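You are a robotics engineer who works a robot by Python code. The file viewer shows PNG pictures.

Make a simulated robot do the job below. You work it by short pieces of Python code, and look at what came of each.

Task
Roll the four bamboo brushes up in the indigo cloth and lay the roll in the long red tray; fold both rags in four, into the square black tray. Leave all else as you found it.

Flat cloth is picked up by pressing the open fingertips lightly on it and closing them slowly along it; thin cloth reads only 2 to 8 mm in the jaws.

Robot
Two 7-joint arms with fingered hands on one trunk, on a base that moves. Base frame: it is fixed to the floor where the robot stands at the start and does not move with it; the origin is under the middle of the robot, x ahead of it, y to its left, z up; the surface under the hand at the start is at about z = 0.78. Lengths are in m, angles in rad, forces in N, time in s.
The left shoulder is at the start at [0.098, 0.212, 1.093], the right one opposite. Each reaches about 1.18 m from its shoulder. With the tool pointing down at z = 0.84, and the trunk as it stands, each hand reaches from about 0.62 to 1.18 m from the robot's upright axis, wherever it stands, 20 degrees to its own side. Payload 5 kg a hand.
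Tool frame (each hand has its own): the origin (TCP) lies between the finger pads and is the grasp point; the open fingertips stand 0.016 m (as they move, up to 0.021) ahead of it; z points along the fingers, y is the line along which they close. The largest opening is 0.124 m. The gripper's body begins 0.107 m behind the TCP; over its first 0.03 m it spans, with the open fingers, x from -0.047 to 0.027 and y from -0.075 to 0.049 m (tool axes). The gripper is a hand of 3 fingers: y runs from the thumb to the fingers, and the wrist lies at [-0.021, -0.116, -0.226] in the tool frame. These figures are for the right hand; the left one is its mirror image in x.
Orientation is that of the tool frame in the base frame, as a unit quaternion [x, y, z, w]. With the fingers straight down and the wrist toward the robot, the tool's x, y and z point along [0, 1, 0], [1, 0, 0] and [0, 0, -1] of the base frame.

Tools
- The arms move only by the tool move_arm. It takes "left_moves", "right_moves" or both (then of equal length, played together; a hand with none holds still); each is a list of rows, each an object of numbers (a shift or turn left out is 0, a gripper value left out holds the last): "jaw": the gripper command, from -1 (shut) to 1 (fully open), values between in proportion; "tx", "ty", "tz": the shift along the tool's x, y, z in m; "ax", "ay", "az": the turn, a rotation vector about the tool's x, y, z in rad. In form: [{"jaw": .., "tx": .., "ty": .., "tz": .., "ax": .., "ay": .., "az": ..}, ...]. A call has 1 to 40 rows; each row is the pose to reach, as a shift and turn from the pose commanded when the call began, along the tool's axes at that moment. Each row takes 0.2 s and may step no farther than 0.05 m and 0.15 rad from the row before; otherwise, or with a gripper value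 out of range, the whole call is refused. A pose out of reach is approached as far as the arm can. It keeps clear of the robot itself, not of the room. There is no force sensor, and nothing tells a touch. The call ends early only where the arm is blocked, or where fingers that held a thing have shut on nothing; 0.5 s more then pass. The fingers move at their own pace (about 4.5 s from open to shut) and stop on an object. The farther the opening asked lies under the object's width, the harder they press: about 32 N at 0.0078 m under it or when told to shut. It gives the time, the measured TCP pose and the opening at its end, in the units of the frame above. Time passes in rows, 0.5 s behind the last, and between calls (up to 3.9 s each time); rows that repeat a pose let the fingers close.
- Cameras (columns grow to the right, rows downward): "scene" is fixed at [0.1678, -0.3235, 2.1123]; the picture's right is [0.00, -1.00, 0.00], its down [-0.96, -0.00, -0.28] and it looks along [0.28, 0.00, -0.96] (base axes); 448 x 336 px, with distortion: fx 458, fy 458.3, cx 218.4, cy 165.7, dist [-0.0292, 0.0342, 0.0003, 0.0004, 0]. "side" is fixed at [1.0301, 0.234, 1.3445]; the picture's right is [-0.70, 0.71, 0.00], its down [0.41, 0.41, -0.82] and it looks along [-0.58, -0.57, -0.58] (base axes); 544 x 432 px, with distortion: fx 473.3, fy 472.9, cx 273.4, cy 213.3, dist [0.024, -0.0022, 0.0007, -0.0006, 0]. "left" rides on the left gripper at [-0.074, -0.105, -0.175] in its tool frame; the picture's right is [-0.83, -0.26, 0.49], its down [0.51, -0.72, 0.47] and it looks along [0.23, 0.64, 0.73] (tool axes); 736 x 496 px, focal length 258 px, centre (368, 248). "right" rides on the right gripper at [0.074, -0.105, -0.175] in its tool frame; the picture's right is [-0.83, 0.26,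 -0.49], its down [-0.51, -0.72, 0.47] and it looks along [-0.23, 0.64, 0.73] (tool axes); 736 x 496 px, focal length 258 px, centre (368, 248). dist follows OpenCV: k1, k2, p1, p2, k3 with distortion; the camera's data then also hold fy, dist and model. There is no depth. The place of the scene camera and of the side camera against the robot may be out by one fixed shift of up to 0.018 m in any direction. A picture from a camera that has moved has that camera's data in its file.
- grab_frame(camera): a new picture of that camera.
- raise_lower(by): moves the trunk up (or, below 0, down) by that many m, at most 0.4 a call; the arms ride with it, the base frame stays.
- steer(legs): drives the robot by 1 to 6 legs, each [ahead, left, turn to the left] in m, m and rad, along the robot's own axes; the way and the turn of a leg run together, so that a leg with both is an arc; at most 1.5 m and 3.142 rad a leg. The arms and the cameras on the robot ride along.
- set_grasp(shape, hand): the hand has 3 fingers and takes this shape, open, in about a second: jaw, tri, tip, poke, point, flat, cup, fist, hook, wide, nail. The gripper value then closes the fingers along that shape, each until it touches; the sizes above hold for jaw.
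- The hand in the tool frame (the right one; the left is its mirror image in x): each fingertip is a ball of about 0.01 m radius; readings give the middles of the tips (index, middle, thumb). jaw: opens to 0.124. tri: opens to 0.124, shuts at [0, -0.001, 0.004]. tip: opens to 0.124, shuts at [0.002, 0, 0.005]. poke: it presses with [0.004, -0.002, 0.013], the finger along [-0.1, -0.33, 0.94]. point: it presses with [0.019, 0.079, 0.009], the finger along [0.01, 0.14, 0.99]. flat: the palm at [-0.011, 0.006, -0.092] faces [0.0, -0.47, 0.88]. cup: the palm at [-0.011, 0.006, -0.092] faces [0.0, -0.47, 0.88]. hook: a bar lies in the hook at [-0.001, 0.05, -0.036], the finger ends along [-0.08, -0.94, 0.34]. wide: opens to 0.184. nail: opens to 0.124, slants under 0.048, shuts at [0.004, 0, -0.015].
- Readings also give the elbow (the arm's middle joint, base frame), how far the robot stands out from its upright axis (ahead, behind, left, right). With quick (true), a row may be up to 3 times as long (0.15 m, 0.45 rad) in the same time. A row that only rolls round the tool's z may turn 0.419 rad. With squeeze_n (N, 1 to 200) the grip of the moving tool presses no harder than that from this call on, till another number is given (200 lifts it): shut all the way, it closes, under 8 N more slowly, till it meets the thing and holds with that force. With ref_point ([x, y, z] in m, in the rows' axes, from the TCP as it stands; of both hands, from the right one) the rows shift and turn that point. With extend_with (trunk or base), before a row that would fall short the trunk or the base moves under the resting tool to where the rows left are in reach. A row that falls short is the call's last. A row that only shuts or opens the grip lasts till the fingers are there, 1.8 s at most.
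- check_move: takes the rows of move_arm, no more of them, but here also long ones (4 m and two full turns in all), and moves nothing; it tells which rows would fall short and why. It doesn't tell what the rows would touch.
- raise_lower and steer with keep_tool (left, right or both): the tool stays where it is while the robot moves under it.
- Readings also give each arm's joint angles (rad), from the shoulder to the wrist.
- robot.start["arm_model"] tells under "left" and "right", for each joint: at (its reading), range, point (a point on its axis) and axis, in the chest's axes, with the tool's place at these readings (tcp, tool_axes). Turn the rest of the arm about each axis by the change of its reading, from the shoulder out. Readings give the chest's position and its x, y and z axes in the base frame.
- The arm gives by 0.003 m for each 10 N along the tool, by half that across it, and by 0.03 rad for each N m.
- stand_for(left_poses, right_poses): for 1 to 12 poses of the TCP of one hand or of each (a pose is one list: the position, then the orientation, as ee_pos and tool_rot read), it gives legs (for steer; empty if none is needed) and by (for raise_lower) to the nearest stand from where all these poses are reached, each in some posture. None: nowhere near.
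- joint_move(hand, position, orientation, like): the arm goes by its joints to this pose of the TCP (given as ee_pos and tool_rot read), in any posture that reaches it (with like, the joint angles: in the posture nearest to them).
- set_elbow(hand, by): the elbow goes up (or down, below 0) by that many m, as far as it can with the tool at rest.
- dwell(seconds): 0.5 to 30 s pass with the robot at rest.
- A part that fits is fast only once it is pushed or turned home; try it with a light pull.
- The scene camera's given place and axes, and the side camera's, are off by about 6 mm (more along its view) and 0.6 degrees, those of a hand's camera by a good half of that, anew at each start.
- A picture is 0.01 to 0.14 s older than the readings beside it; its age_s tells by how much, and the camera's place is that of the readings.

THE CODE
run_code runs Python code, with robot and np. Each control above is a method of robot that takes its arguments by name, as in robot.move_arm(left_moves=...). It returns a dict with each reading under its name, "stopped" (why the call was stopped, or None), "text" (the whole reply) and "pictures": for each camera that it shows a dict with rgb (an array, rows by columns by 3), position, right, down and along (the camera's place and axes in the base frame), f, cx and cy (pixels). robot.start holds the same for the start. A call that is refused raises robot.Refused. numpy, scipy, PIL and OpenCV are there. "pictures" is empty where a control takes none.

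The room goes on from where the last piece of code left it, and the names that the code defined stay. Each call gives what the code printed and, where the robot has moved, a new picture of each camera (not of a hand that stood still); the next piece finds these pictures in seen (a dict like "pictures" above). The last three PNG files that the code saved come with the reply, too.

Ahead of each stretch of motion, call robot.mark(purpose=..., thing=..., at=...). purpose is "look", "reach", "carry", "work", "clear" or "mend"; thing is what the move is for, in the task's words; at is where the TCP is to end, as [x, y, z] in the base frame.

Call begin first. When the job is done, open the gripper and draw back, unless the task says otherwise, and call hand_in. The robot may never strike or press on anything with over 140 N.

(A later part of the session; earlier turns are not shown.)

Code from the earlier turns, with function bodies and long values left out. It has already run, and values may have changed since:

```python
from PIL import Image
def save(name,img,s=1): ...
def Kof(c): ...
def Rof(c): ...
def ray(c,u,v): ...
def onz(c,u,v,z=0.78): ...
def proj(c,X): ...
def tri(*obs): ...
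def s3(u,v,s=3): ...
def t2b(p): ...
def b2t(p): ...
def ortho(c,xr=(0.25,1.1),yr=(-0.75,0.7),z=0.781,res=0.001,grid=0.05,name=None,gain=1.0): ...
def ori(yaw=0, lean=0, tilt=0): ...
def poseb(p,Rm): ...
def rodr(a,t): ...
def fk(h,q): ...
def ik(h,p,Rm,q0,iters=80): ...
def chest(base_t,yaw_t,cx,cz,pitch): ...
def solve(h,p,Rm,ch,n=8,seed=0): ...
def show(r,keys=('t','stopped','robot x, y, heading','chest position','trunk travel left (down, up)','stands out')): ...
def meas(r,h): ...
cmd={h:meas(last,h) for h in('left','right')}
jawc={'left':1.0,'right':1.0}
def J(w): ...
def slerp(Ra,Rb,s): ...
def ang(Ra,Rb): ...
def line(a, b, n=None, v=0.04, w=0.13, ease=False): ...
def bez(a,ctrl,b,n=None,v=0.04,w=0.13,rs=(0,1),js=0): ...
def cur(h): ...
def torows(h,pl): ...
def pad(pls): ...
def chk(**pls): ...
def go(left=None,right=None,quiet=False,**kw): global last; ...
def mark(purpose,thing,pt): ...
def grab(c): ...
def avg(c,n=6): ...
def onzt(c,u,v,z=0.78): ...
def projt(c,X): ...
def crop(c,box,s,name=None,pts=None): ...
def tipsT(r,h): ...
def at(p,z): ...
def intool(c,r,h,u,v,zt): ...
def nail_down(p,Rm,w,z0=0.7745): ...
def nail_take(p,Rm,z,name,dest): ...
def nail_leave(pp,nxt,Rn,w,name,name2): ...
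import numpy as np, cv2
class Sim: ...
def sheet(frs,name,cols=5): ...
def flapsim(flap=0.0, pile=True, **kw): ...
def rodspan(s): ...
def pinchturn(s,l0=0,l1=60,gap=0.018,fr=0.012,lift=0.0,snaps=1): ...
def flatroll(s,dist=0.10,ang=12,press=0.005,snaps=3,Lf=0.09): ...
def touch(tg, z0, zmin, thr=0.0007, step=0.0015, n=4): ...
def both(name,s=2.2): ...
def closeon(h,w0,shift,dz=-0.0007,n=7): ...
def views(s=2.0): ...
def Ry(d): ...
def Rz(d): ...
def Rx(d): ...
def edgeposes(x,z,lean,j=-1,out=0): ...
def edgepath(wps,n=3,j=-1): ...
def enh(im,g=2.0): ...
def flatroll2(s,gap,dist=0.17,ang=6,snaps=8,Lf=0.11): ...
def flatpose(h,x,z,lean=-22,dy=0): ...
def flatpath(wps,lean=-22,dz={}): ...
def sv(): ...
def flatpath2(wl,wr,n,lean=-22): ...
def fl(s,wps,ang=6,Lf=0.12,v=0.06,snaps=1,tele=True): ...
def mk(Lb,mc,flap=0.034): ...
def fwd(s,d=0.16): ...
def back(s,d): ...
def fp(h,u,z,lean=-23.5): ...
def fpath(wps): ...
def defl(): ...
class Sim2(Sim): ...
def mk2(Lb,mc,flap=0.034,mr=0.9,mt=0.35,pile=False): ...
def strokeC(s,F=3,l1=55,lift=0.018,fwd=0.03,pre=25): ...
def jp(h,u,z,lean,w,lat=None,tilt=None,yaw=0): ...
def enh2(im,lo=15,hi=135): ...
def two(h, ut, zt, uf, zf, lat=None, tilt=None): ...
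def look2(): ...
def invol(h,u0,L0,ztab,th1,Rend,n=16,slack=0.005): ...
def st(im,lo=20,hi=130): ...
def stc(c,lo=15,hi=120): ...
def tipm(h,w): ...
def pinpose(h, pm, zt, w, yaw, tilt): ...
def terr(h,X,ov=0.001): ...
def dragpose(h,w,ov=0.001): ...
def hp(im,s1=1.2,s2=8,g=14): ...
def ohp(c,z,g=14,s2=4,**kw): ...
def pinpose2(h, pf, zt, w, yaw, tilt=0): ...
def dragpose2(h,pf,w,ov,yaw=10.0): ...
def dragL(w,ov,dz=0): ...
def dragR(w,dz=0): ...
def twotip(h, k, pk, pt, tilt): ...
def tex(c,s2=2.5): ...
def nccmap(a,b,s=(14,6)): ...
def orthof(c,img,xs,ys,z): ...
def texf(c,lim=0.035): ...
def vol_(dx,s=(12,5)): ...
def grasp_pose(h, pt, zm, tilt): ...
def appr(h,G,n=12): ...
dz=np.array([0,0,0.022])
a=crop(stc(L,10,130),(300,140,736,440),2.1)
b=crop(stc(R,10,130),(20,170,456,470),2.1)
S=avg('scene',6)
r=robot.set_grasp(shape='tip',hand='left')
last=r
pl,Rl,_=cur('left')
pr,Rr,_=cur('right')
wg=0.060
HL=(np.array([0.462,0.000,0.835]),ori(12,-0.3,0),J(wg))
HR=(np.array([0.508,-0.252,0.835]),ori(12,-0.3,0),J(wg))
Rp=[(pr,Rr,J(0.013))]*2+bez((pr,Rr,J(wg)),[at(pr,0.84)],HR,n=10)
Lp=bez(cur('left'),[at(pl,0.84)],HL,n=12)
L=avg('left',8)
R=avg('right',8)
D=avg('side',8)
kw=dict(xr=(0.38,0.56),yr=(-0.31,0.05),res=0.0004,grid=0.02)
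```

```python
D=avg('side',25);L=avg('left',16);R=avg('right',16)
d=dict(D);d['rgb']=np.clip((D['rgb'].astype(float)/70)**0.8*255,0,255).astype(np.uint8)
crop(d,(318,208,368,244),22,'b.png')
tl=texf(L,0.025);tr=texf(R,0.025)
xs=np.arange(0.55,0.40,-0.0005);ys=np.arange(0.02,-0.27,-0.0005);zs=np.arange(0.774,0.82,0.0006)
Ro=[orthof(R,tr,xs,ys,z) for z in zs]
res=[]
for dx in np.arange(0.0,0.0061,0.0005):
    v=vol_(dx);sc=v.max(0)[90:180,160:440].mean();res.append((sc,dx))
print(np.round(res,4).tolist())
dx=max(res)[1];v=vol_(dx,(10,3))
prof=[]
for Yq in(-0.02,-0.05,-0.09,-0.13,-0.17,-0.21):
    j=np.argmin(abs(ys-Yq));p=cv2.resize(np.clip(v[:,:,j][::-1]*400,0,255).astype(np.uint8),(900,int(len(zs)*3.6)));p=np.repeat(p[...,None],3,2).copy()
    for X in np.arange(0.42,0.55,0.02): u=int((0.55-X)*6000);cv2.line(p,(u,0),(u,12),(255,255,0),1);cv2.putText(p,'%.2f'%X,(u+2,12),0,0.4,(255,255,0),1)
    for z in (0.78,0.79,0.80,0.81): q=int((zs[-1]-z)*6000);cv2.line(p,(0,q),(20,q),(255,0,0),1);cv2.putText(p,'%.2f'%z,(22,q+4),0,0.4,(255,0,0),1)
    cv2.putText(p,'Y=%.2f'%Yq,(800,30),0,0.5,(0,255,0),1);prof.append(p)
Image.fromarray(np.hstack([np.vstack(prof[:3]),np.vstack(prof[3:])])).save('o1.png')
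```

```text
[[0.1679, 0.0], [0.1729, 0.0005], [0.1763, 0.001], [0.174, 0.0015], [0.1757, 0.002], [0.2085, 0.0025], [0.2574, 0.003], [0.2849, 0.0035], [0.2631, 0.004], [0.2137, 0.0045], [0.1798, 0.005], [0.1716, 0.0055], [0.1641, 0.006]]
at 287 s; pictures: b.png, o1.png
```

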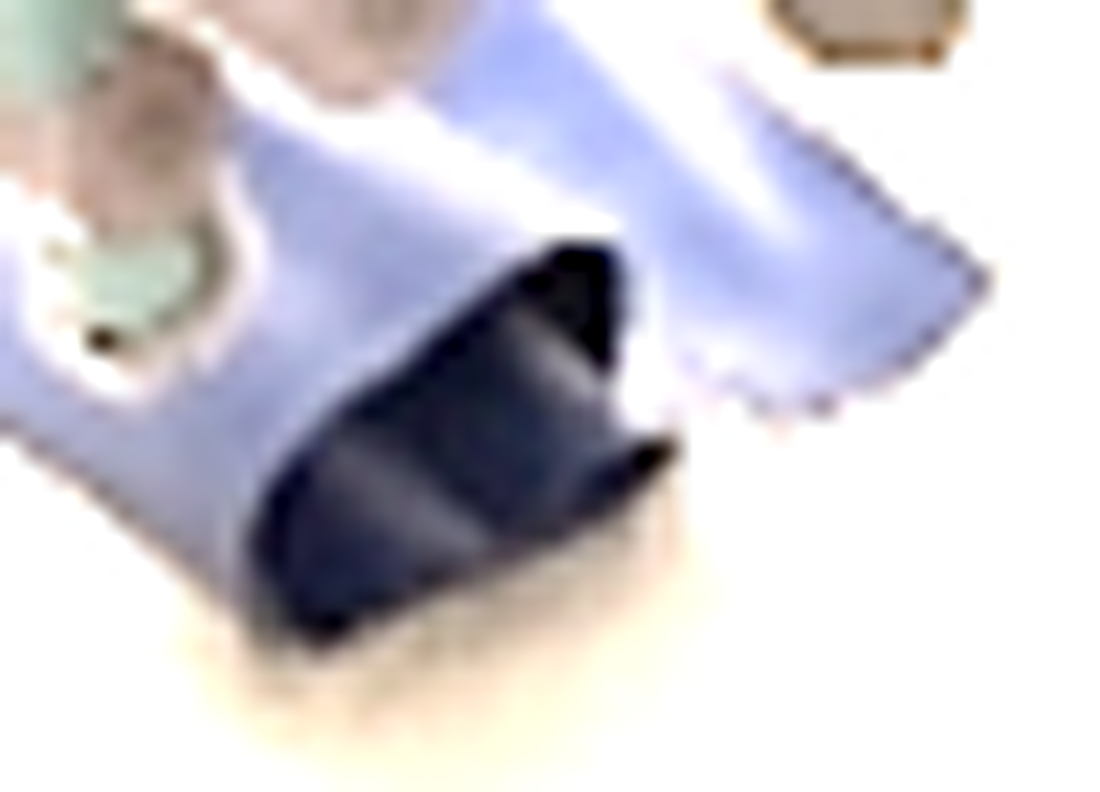

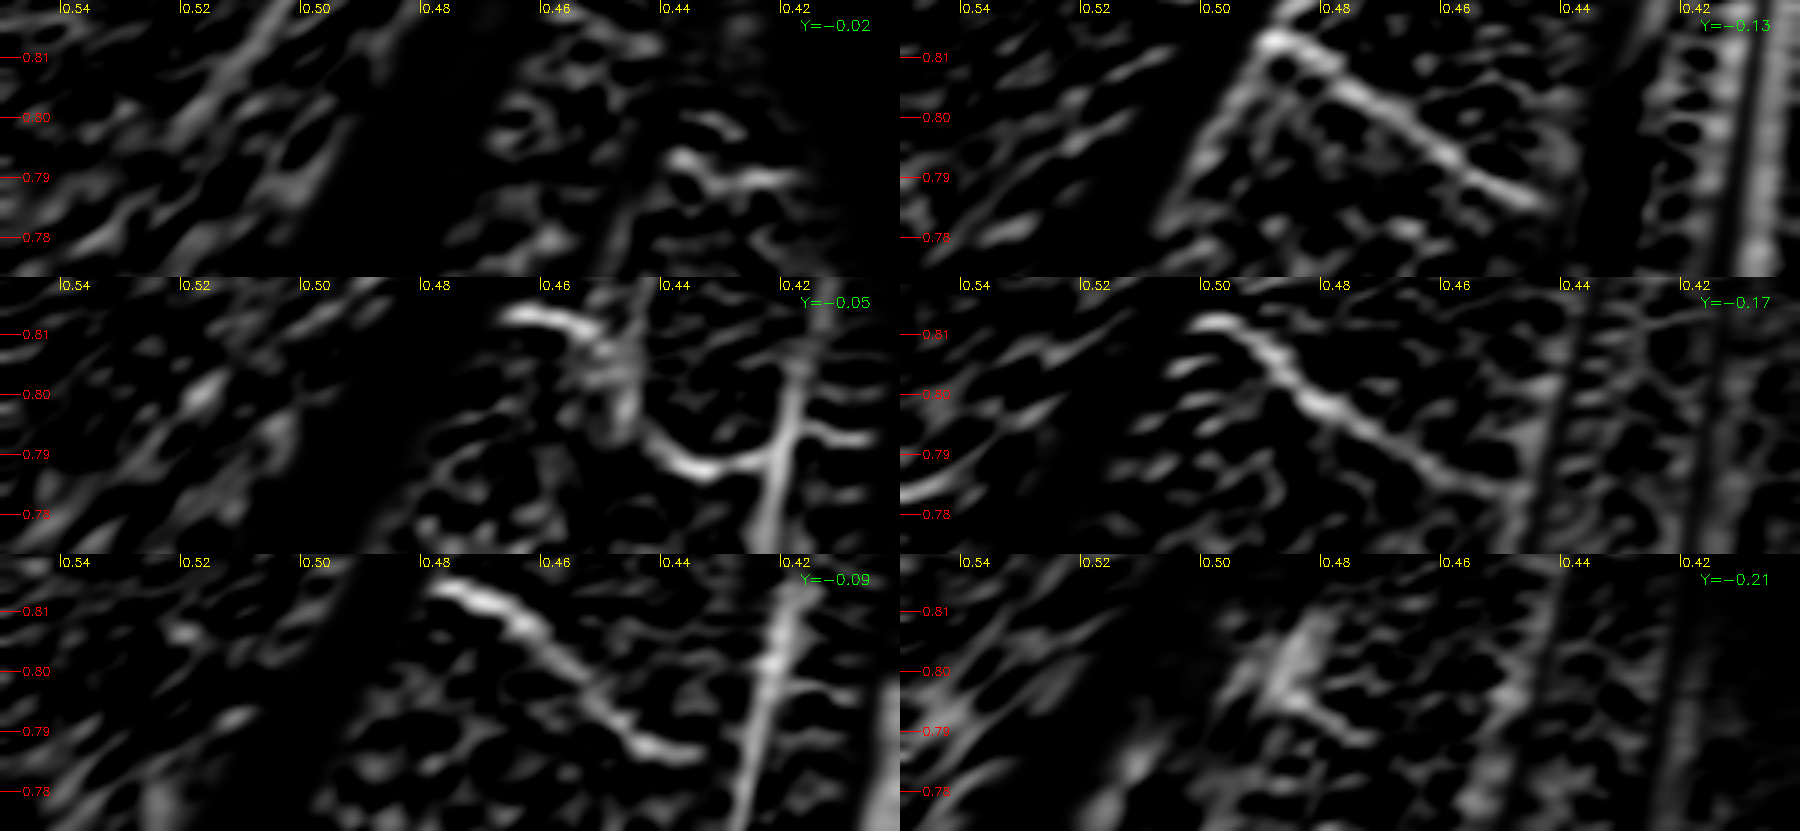

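```python
mark('mend','roll of brushes, scoop it with the nails',np.array([0.496,-0.19,0.835]))
for h in('left','right'):
    r=robot.set_grasp(shape='nail',hand=h);last=r;jawc[h]=1.0;print(h,r[h+'_fingertips'],r[h+'_width'],r['t'])
HL=(np.array([0.469,-0.041,0.838]),ori(11.5,0,8),J(0.047));HR=(np.array([0.497,-0.192,0.835]),ori(11.5,0,-8),J(0.047))
go(left=line(cur('left'),HL,n=14,ease=True),right=line(cur('right'),HR,n=14,ease=True),squeeze_n=6)
print(tipsT(last,'left'),tipsT(last,'right'))
L=avg('left',3);R=avg('right',3);D=avg('side',3)
a=crop(L,(440,60,700,300),3.4);b=crop(R,(40,60,300,300),3.4)
Image.fromarray(np.clip(np.hstack([a,b])*1.5,0,255).astype(np.uint8)).save('a.png');crop(stc(D,0,170),(240,120,380,250),7,'b.png')
```

```text
left [[-0.0003, 0.0668, 0.0041], [0.0131, -0.0034, -0.0571], [-0.0003, -0.0704, 0.003]] 0.1141 287.4
right [[0.0011, 0.0697, 0.0023], [-0.0129, -0.0047, -0.0516], [0.0, -0.072, 0.0024]] 0.1115 288.4
t 291.8 left at [ 0.4689 -0.0411  0.8379] err mm [-0.1 -0.1 -0.1] rot [ 0.002 -0.001  0.004] w 0.0475 tips [[-0.0024, 0.0339, -0.0147], [0.0131, -0.0034, -0.0571], [-0.0019, -0.0333, -0.0176]]
t 291.8 right at [ 0.497  -0.1924  0.8352] err mm [ 0.  -0.4  0.2] rot [-0.007  0.002 -0.002] w 0.0477 tips [[0.0027, 0.033, -0.0152], [-0.0131, -0.0049, -0.0567], [0.0023, -0.0341, -0.0161]]
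[[ 0.5022 -0.0346  0.8528]
 [ 0.4613 -0.0215  0.8927]
 [ 0.4362 -0.0474  0.8555]] [[ 0.5293 -0.1852  0.8505]
 [ 0.4964 -0.2135  0.8897]
 [ 0.4636 -0.199   0.8516]]
at 292 s; pictures: scene, right, left, side, a.png, b.png
```

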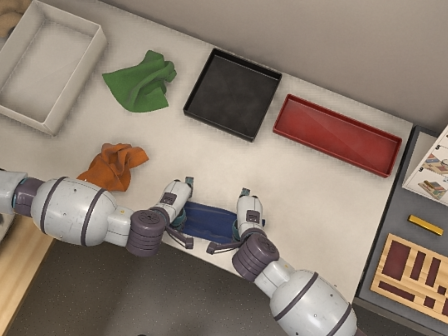

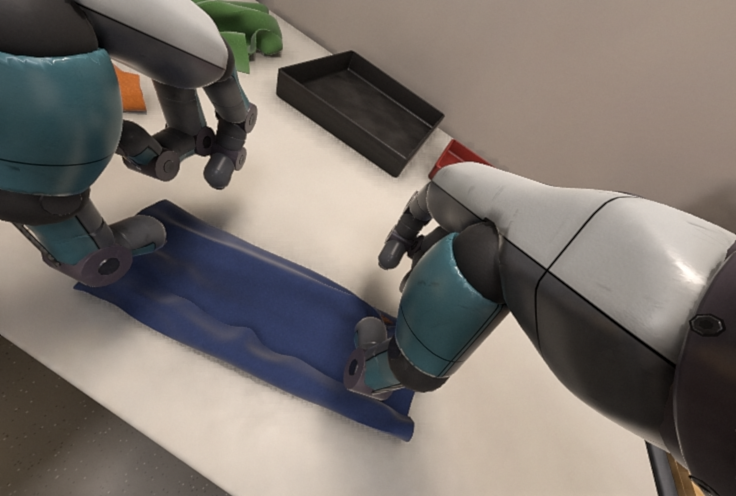

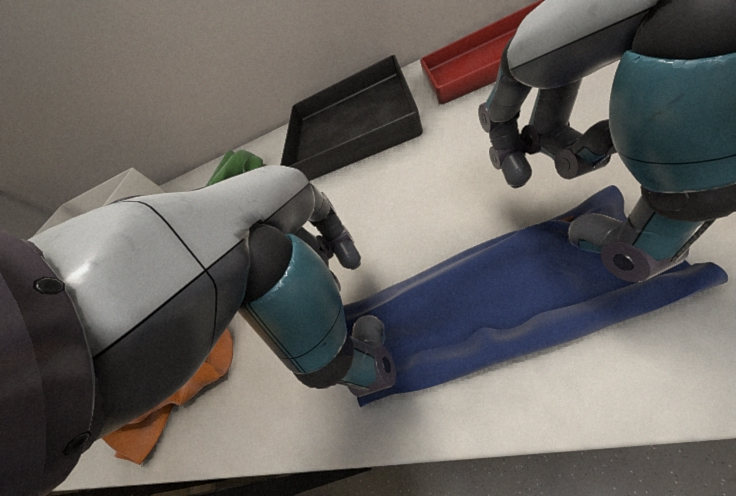

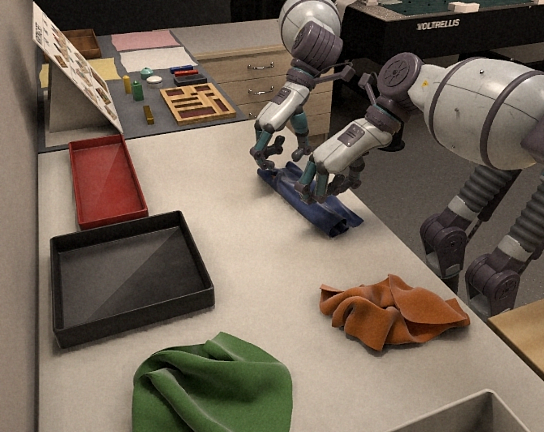

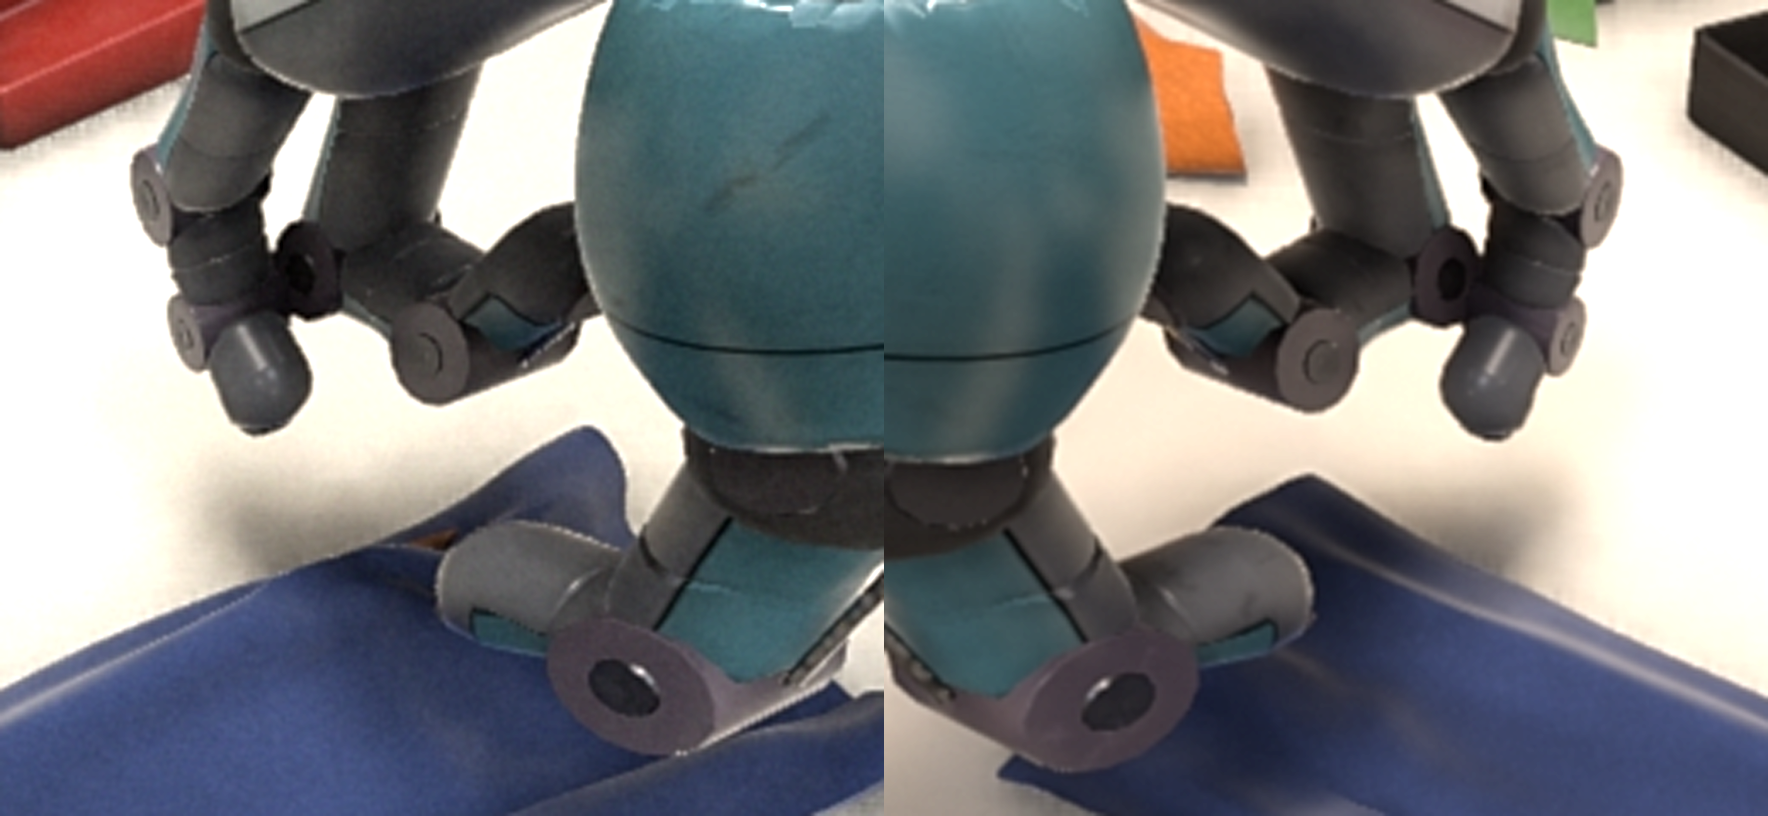

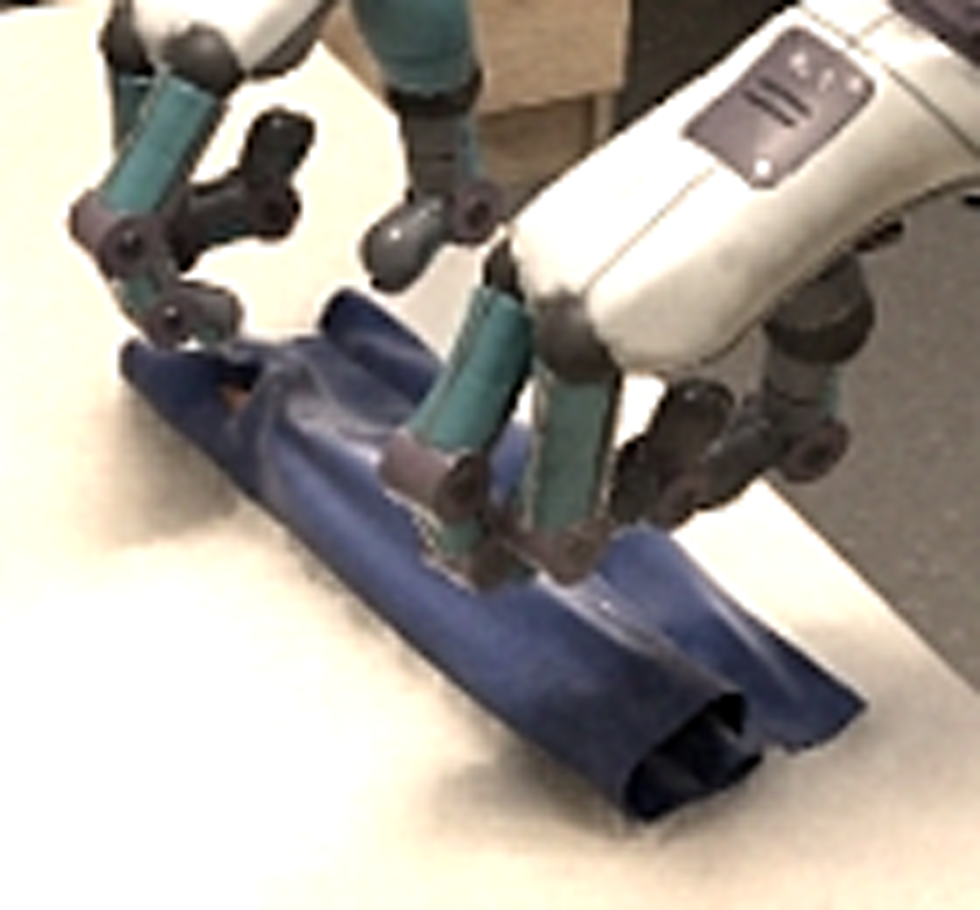

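```python
GL=(np.array([0.4695,-0.042,0.7775]),ori(11.5,-1.2,8),J(0.047));GR=(np.array([0.4965,-0.1915,0.7745]),ori(11.5,-0.6,-8),J(0.047))
mark('reach','roll of brushes',GR[0])
go(left=line(cur('left'),GL,n=11,ease=True),right=line(cur('right'),GR,n=11,ease=True),squeeze_n=6)
print(tipsT(last,'left'),tipsT(last,'right'))
L=avg('left',3);R=avg('right',3);D=avg('side',3)
a=crop(stc(L,10,130),(300,120,736,420),2.1);b=crop(stc(R,10,130),(20,120,456,420),2.1)
Image.fromarray(np.hstack([a,b])).save('a.png');crop(stc(D,0,130),(240,140,380,250),8,'b.png')
```

```text
t 294.5 left at [ 0.4696 -0.0421  0.7776] err mm [ 0.1 -0.1  0.1] rot [-0.003  0.001  0.003] w 0.0475 tips [[-0.0024, 0.0339, -0.0147], [0.0131, -0.0034, -0.0571], [-0.0019, -0.0333, -0.0176]]
t 294.5 right at [ 0.4966 -0.1918  0.7764] err mm [ 0.1 -0.3  1.9] rot [-0.001 -0.004 -0.   ] w 0.0477 tips [[0.0027, 0.033, -0.0152], [-0.013, -0.0032, -0.0588], [0.0023, -0.0341, -0.0161]]
[[ 0.5025 -0.0356  0.7931]
 [ 0.4609 -0.0224  0.8322]
 [ 0.4365 -0.0483  0.7947]] [[ 0.5286 -0.1847  0.7923]
 [ 0.4969 -0.2131  0.8328]
 [ 0.463  -0.1986  0.7922]]
at 296 s; pictures: scene, right, left, side, a.png, b.png
```

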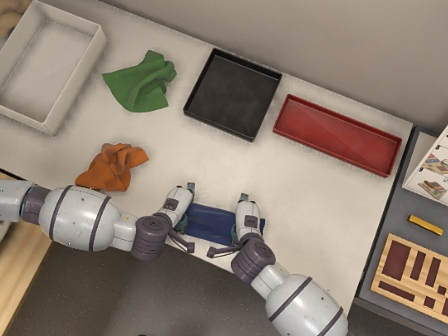

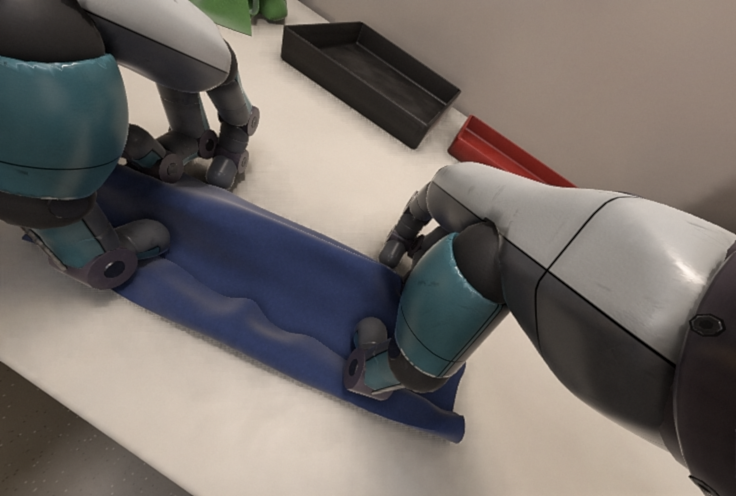

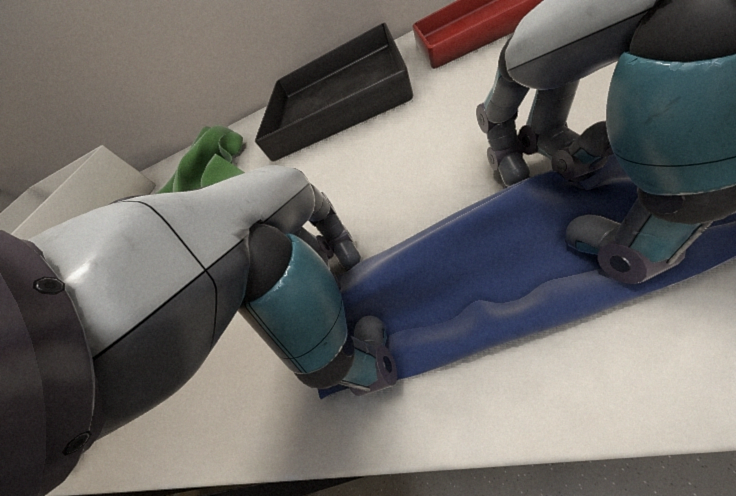

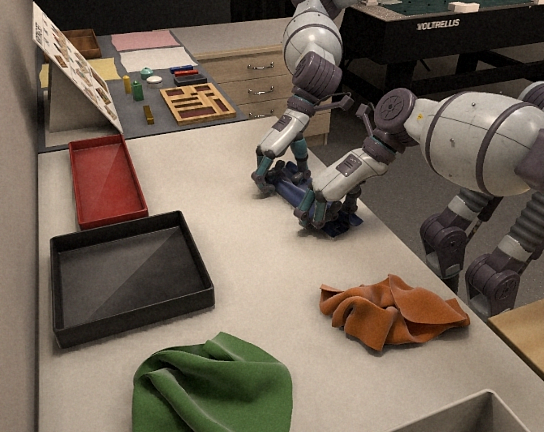

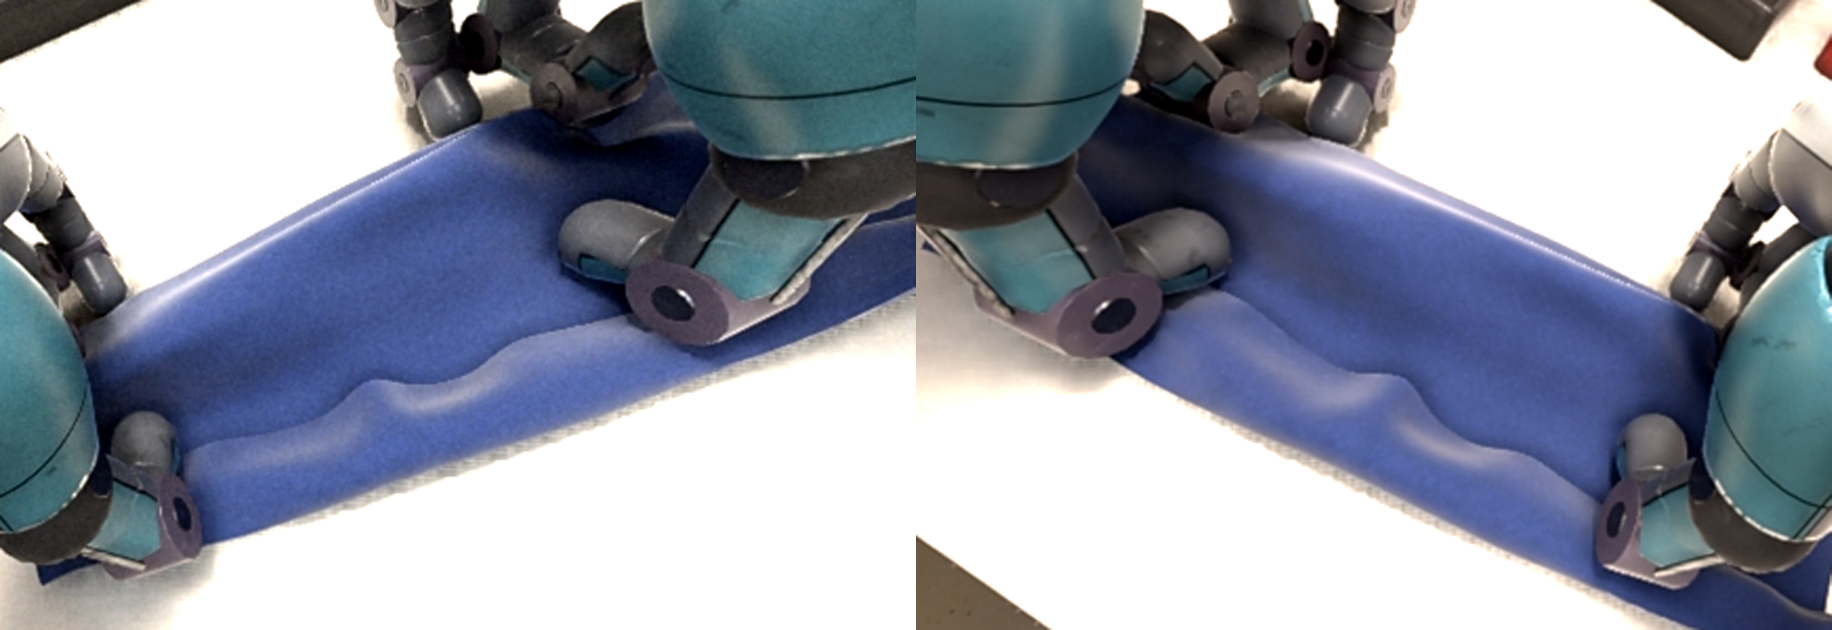

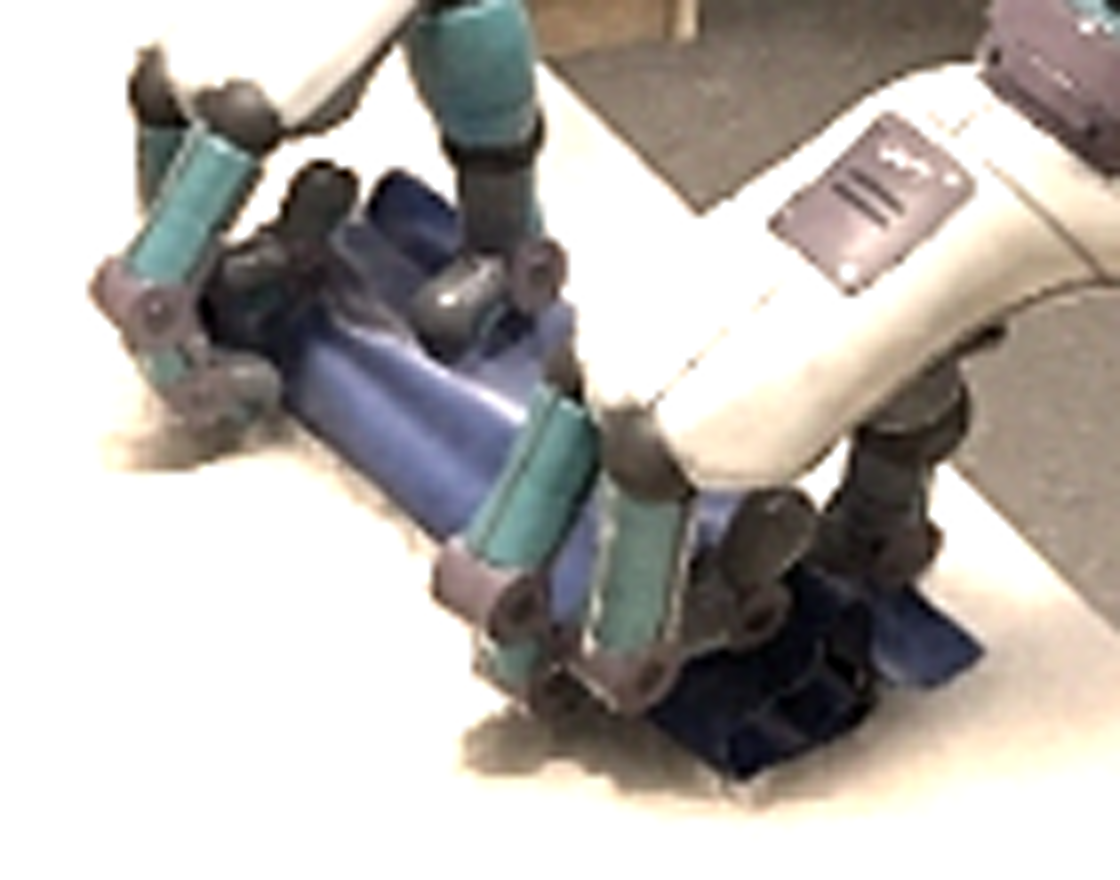

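```python
GL=(np.array([0.4695,-0.042,0.7762]),GL[1],-1);GR=(np.array([0.4965,-0.1915,0.7735]),GR[1],-1)
go(left=[(GL[0],GL[1],J(0.047))]+[GL]*8,right=[(GR[0],GR[1],J(0.047))]+[GR]*8,squeeze_n=8)
print(tipsT(last,'left'),tipsT(last,'right'))
L=avg('left',2);R=avg('right',2);D=avg('side',3)
a=crop(stc(L,10,130),(300,120,736,420),2.1);b=crop(stc(R,10,130),(20,120,456,420),2.1)
Image.fromarray(np.hstack([a,b])).save('a.png');crop(stc(D,0,130),(240,140,380,250),8,'b.png')
```

```text
t 303.9 left at [ 0.4684 -0.0415  0.7792] err mm [-1.1  0.5  3. ] rot [-0.002  0.001  0.005] w 0.0274 tips [[-0.0049, 0.0211, -0.0152], [0.0128, -0.0038, -0.0678], [-0.0034, -0.0264, -0.0174]]
t 303.9 right at [ 0.4961 -0.1918  0.7765] err mm [-0.4 -0.3  3. ] rot [ 0.001 -0.004 -0.003] w 0.0276 tips [[0.005, 0.0204, -0.0148], [-0.012, -0.0034, -0.0713], [0.0025, -0.0247, -0.0175]]
[[ 0.4893 -0.0399  0.7953]
 [ 0.459  -0.0207  0.8444]
 [ 0.4424 -0.0478  0.7964]] [[ 0.5153 -0.185   0.7922]
 [ 0.496  -0.2141  0.8454]
 [ 0.4716 -0.1967  0.7938]]
at 305 s; pictures: scene, right, left, side, a.png, b.png
```

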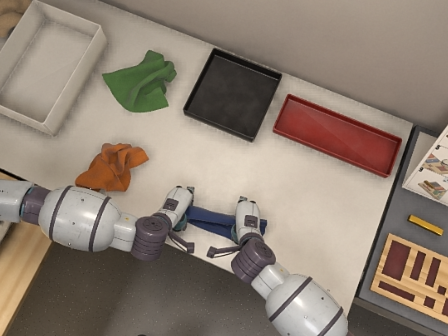

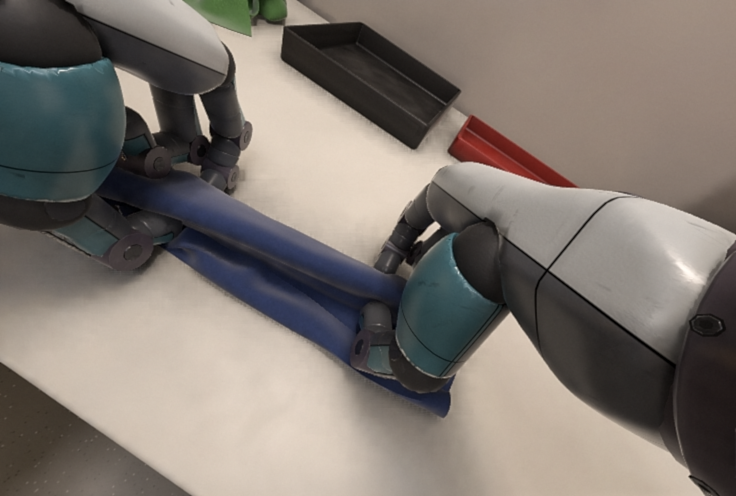

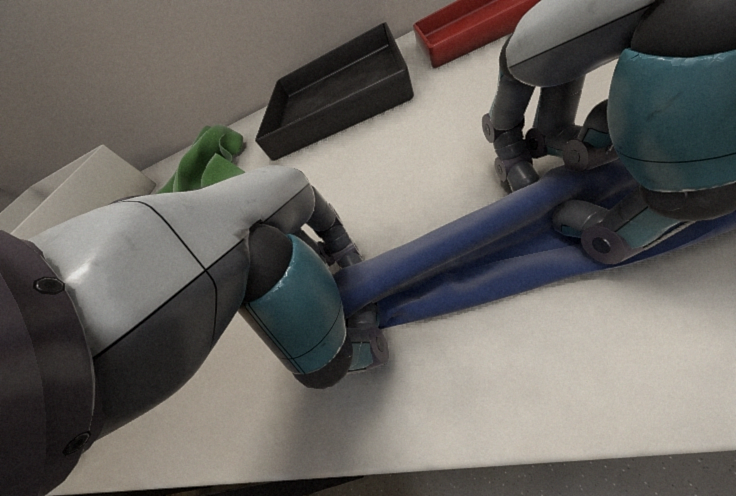

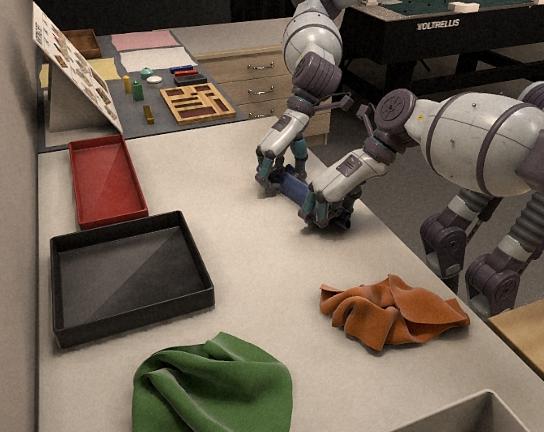

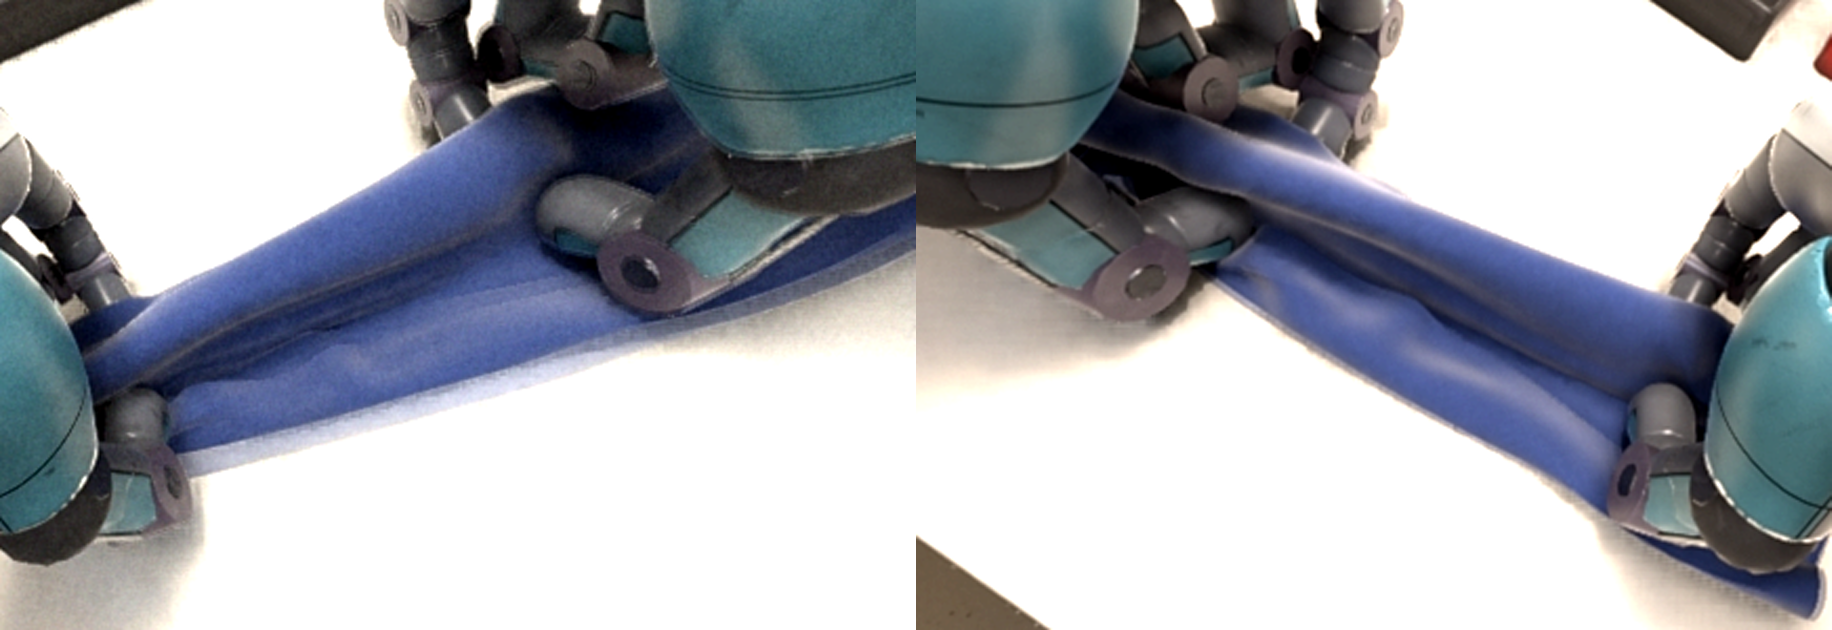

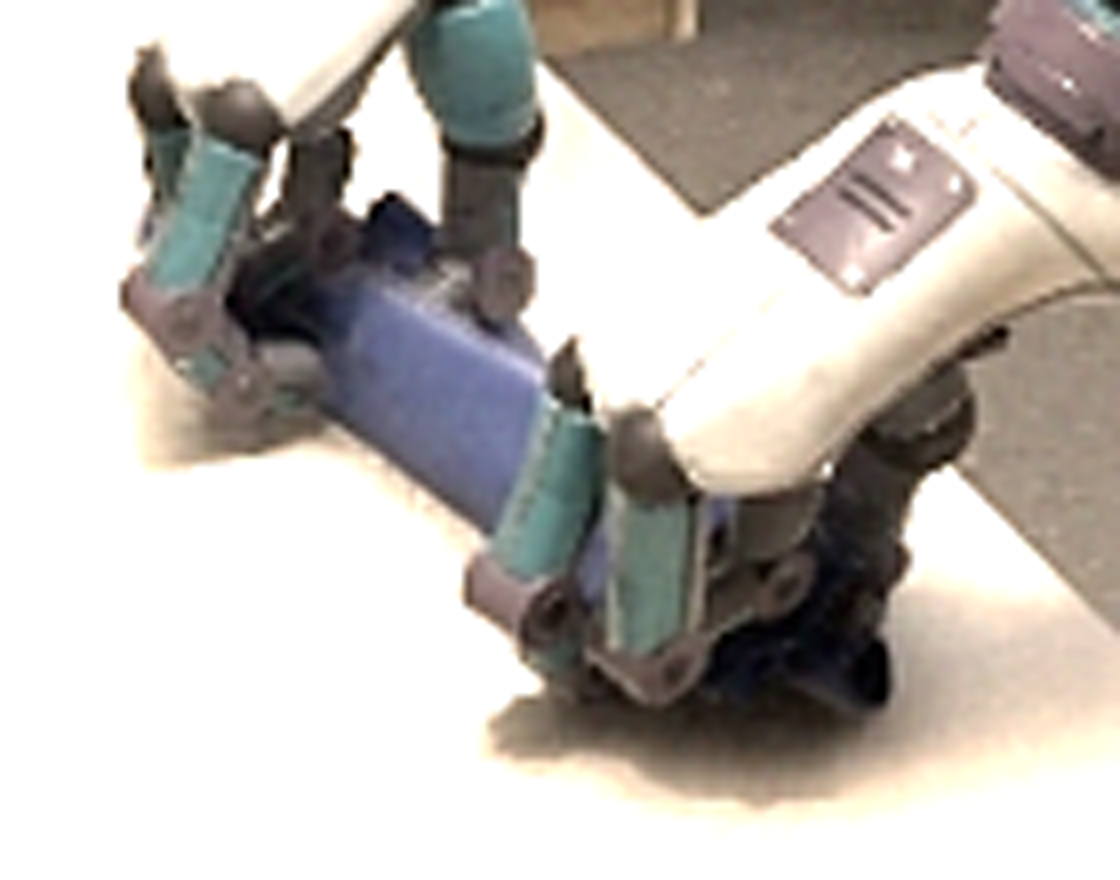

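```python
L=grab('left');R=grab('right');D=avg('side',2)
a=crop(stc(L,10,130),(300,120,736,420),2.1);b=crop(stc(R,10,130),(20,120,456,420),2.1)
Image.fromarray(np.hstack([a,b])).save('a.png');crop(stc(D,0,100),(240,140,380,250),8,'b.png')
r=robot.check_move(left_moves=[{}],right_moves=[{}]);
for h in('left','right'):print(np.array([b2t(np.array(p)) for p in r[h+' fingertips at the last pose, as now bent (base frame)']]))
```

```text
[[ 0.48   -0.044   0.792 ]
 [ 0.4611 -0.0207  0.845 ]
 [ 0.4548 -0.0463  0.793 ]]
[[ 0.5123 -0.1849  0.789 ]
 [ 0.4974 -0.2133  0.843 ]
 [ 0.4751 -0.1947  0.79  ]]
at 310 s; pictures: scene, right, left, side, a.png, b.png
```

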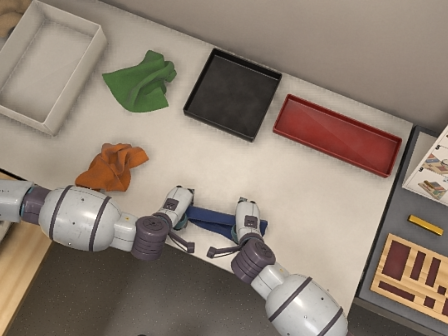

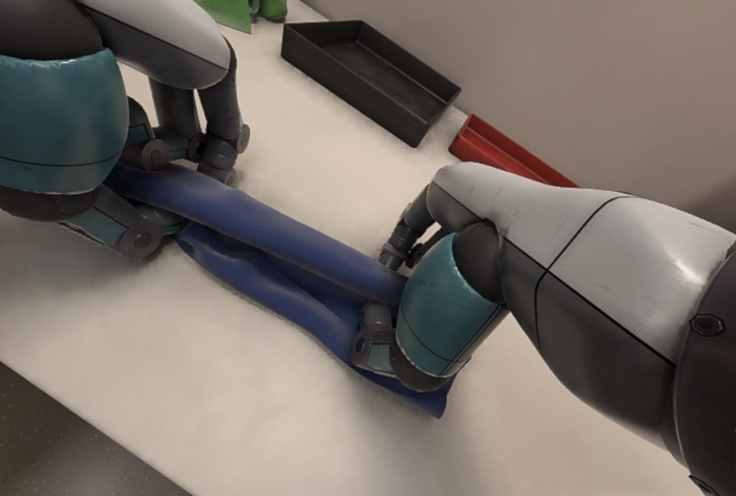

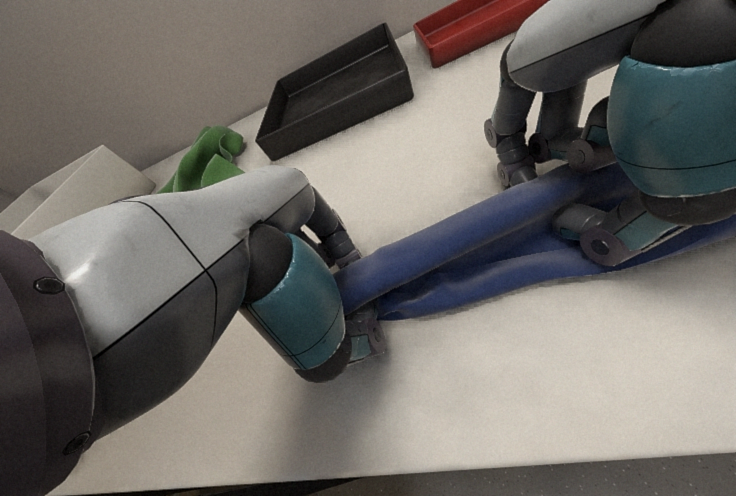

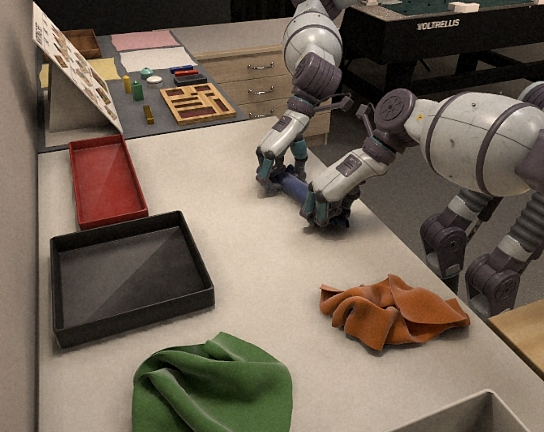

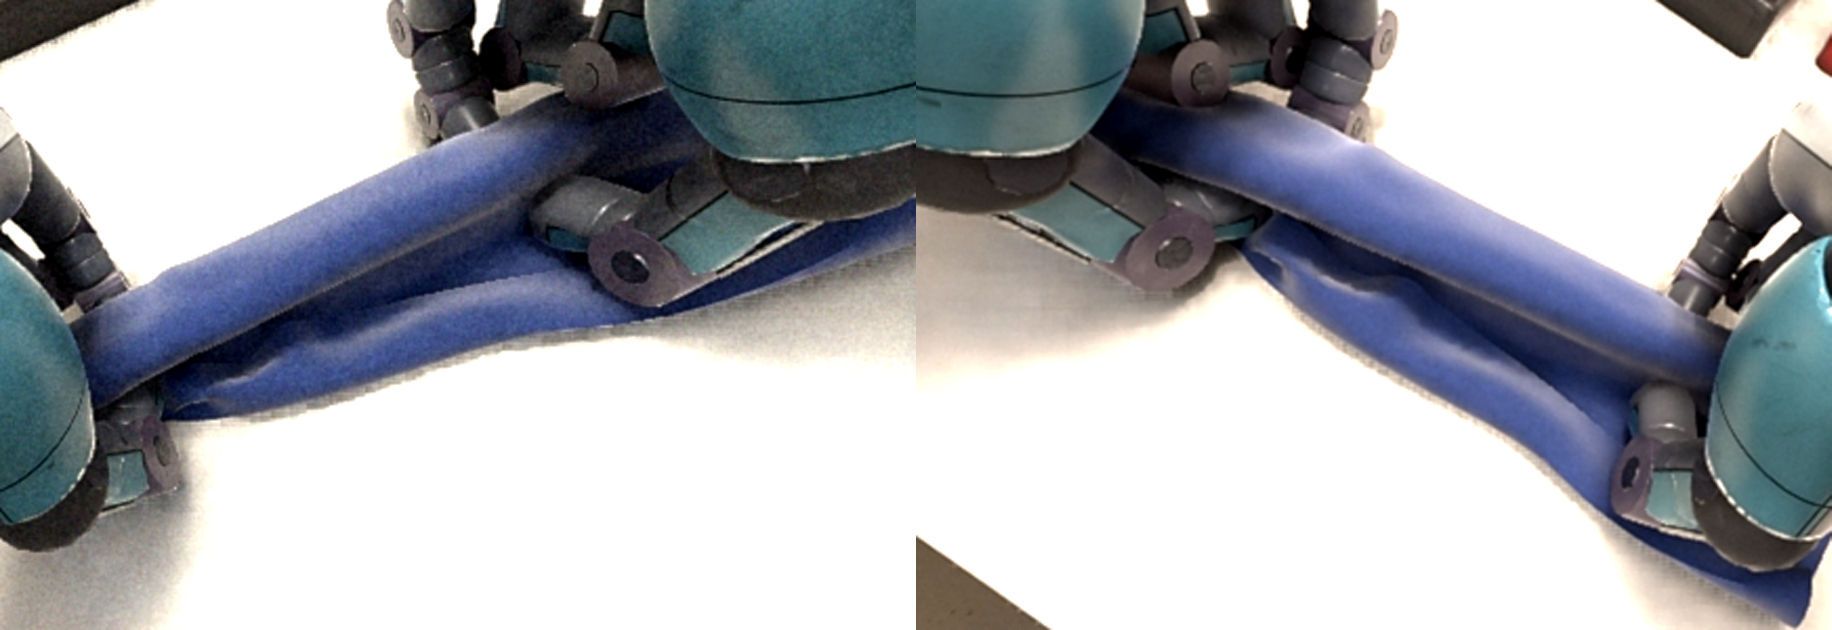

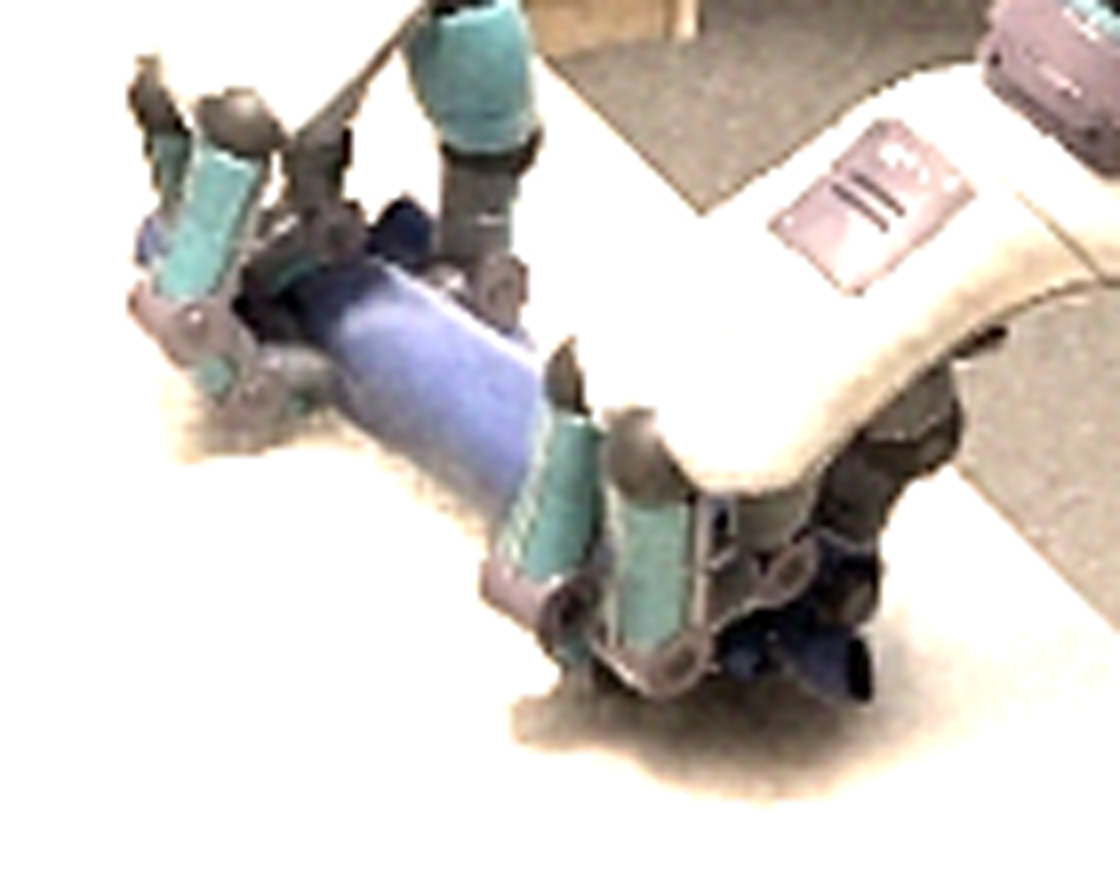

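```python
pl,Rl,_=cur('left');pr,Rr,_=cur('right')
dz=np.array([0,0,0.024])
mark('carry','roll of brushes',pr+dz)
go(left=line((pl,Rl,-1),(pl+dz,Rl,-1),n=7,ease=True),right=line((pr,Rr,-1),(pr+dz,Rr,-1),n=7,ease=True),squeeze_n=8)
print(tipsT(last,'left'),tipsT(last,'right'))
L=grab('left');R=grab('right');D=avg('side',2)
a=crop(stc(L,10,130),(300,120,736,420),2.1);b=crop(stc(R,10,130),(20,120,456,420),2.1)
Image.fromarray(np.hstack([a,b])).save('a.png');crop(stc(D,0,110),(240,140,380,250),8,'b.png')
```

```text
t 311.4 left at [ 0.47   -0.0416  0.8002] err mm [0.5 0.4 0. ] rot [-0.003  0.001  0.003] w 0.0029 tips [[-0.0057, 0.0102, -0.0146], [0.0134, -0.0036, -0.0665], [-0.0028, -0.0151, -0.0158]]
t 311.4 right at [ 0.4966 -0.1916  0.7972] err mm [ 0.1 -0.1 -0.3] rot [-0.003 -0.003 -0.   ] w 0.0099 tips [[0.0062, 0.0132, -0.0143], [-0.0121, -0.0036, -0.0718], [0.0022, -0.0191, -0.016]]
[[ 0.4804 -0.0431  0.8157]
 [ 0.4607 -0.0203  0.8641]
 [ 0.455  -0.0452  0.8159]] [[ 0.5085 -0.1849  0.8124]
 [ 0.4965 -0.2138  0.8666]
 [ 0.4776 -0.1955  0.8131]]
at 312 s; pictures: scene, right, left, side, a.png, b.png
```

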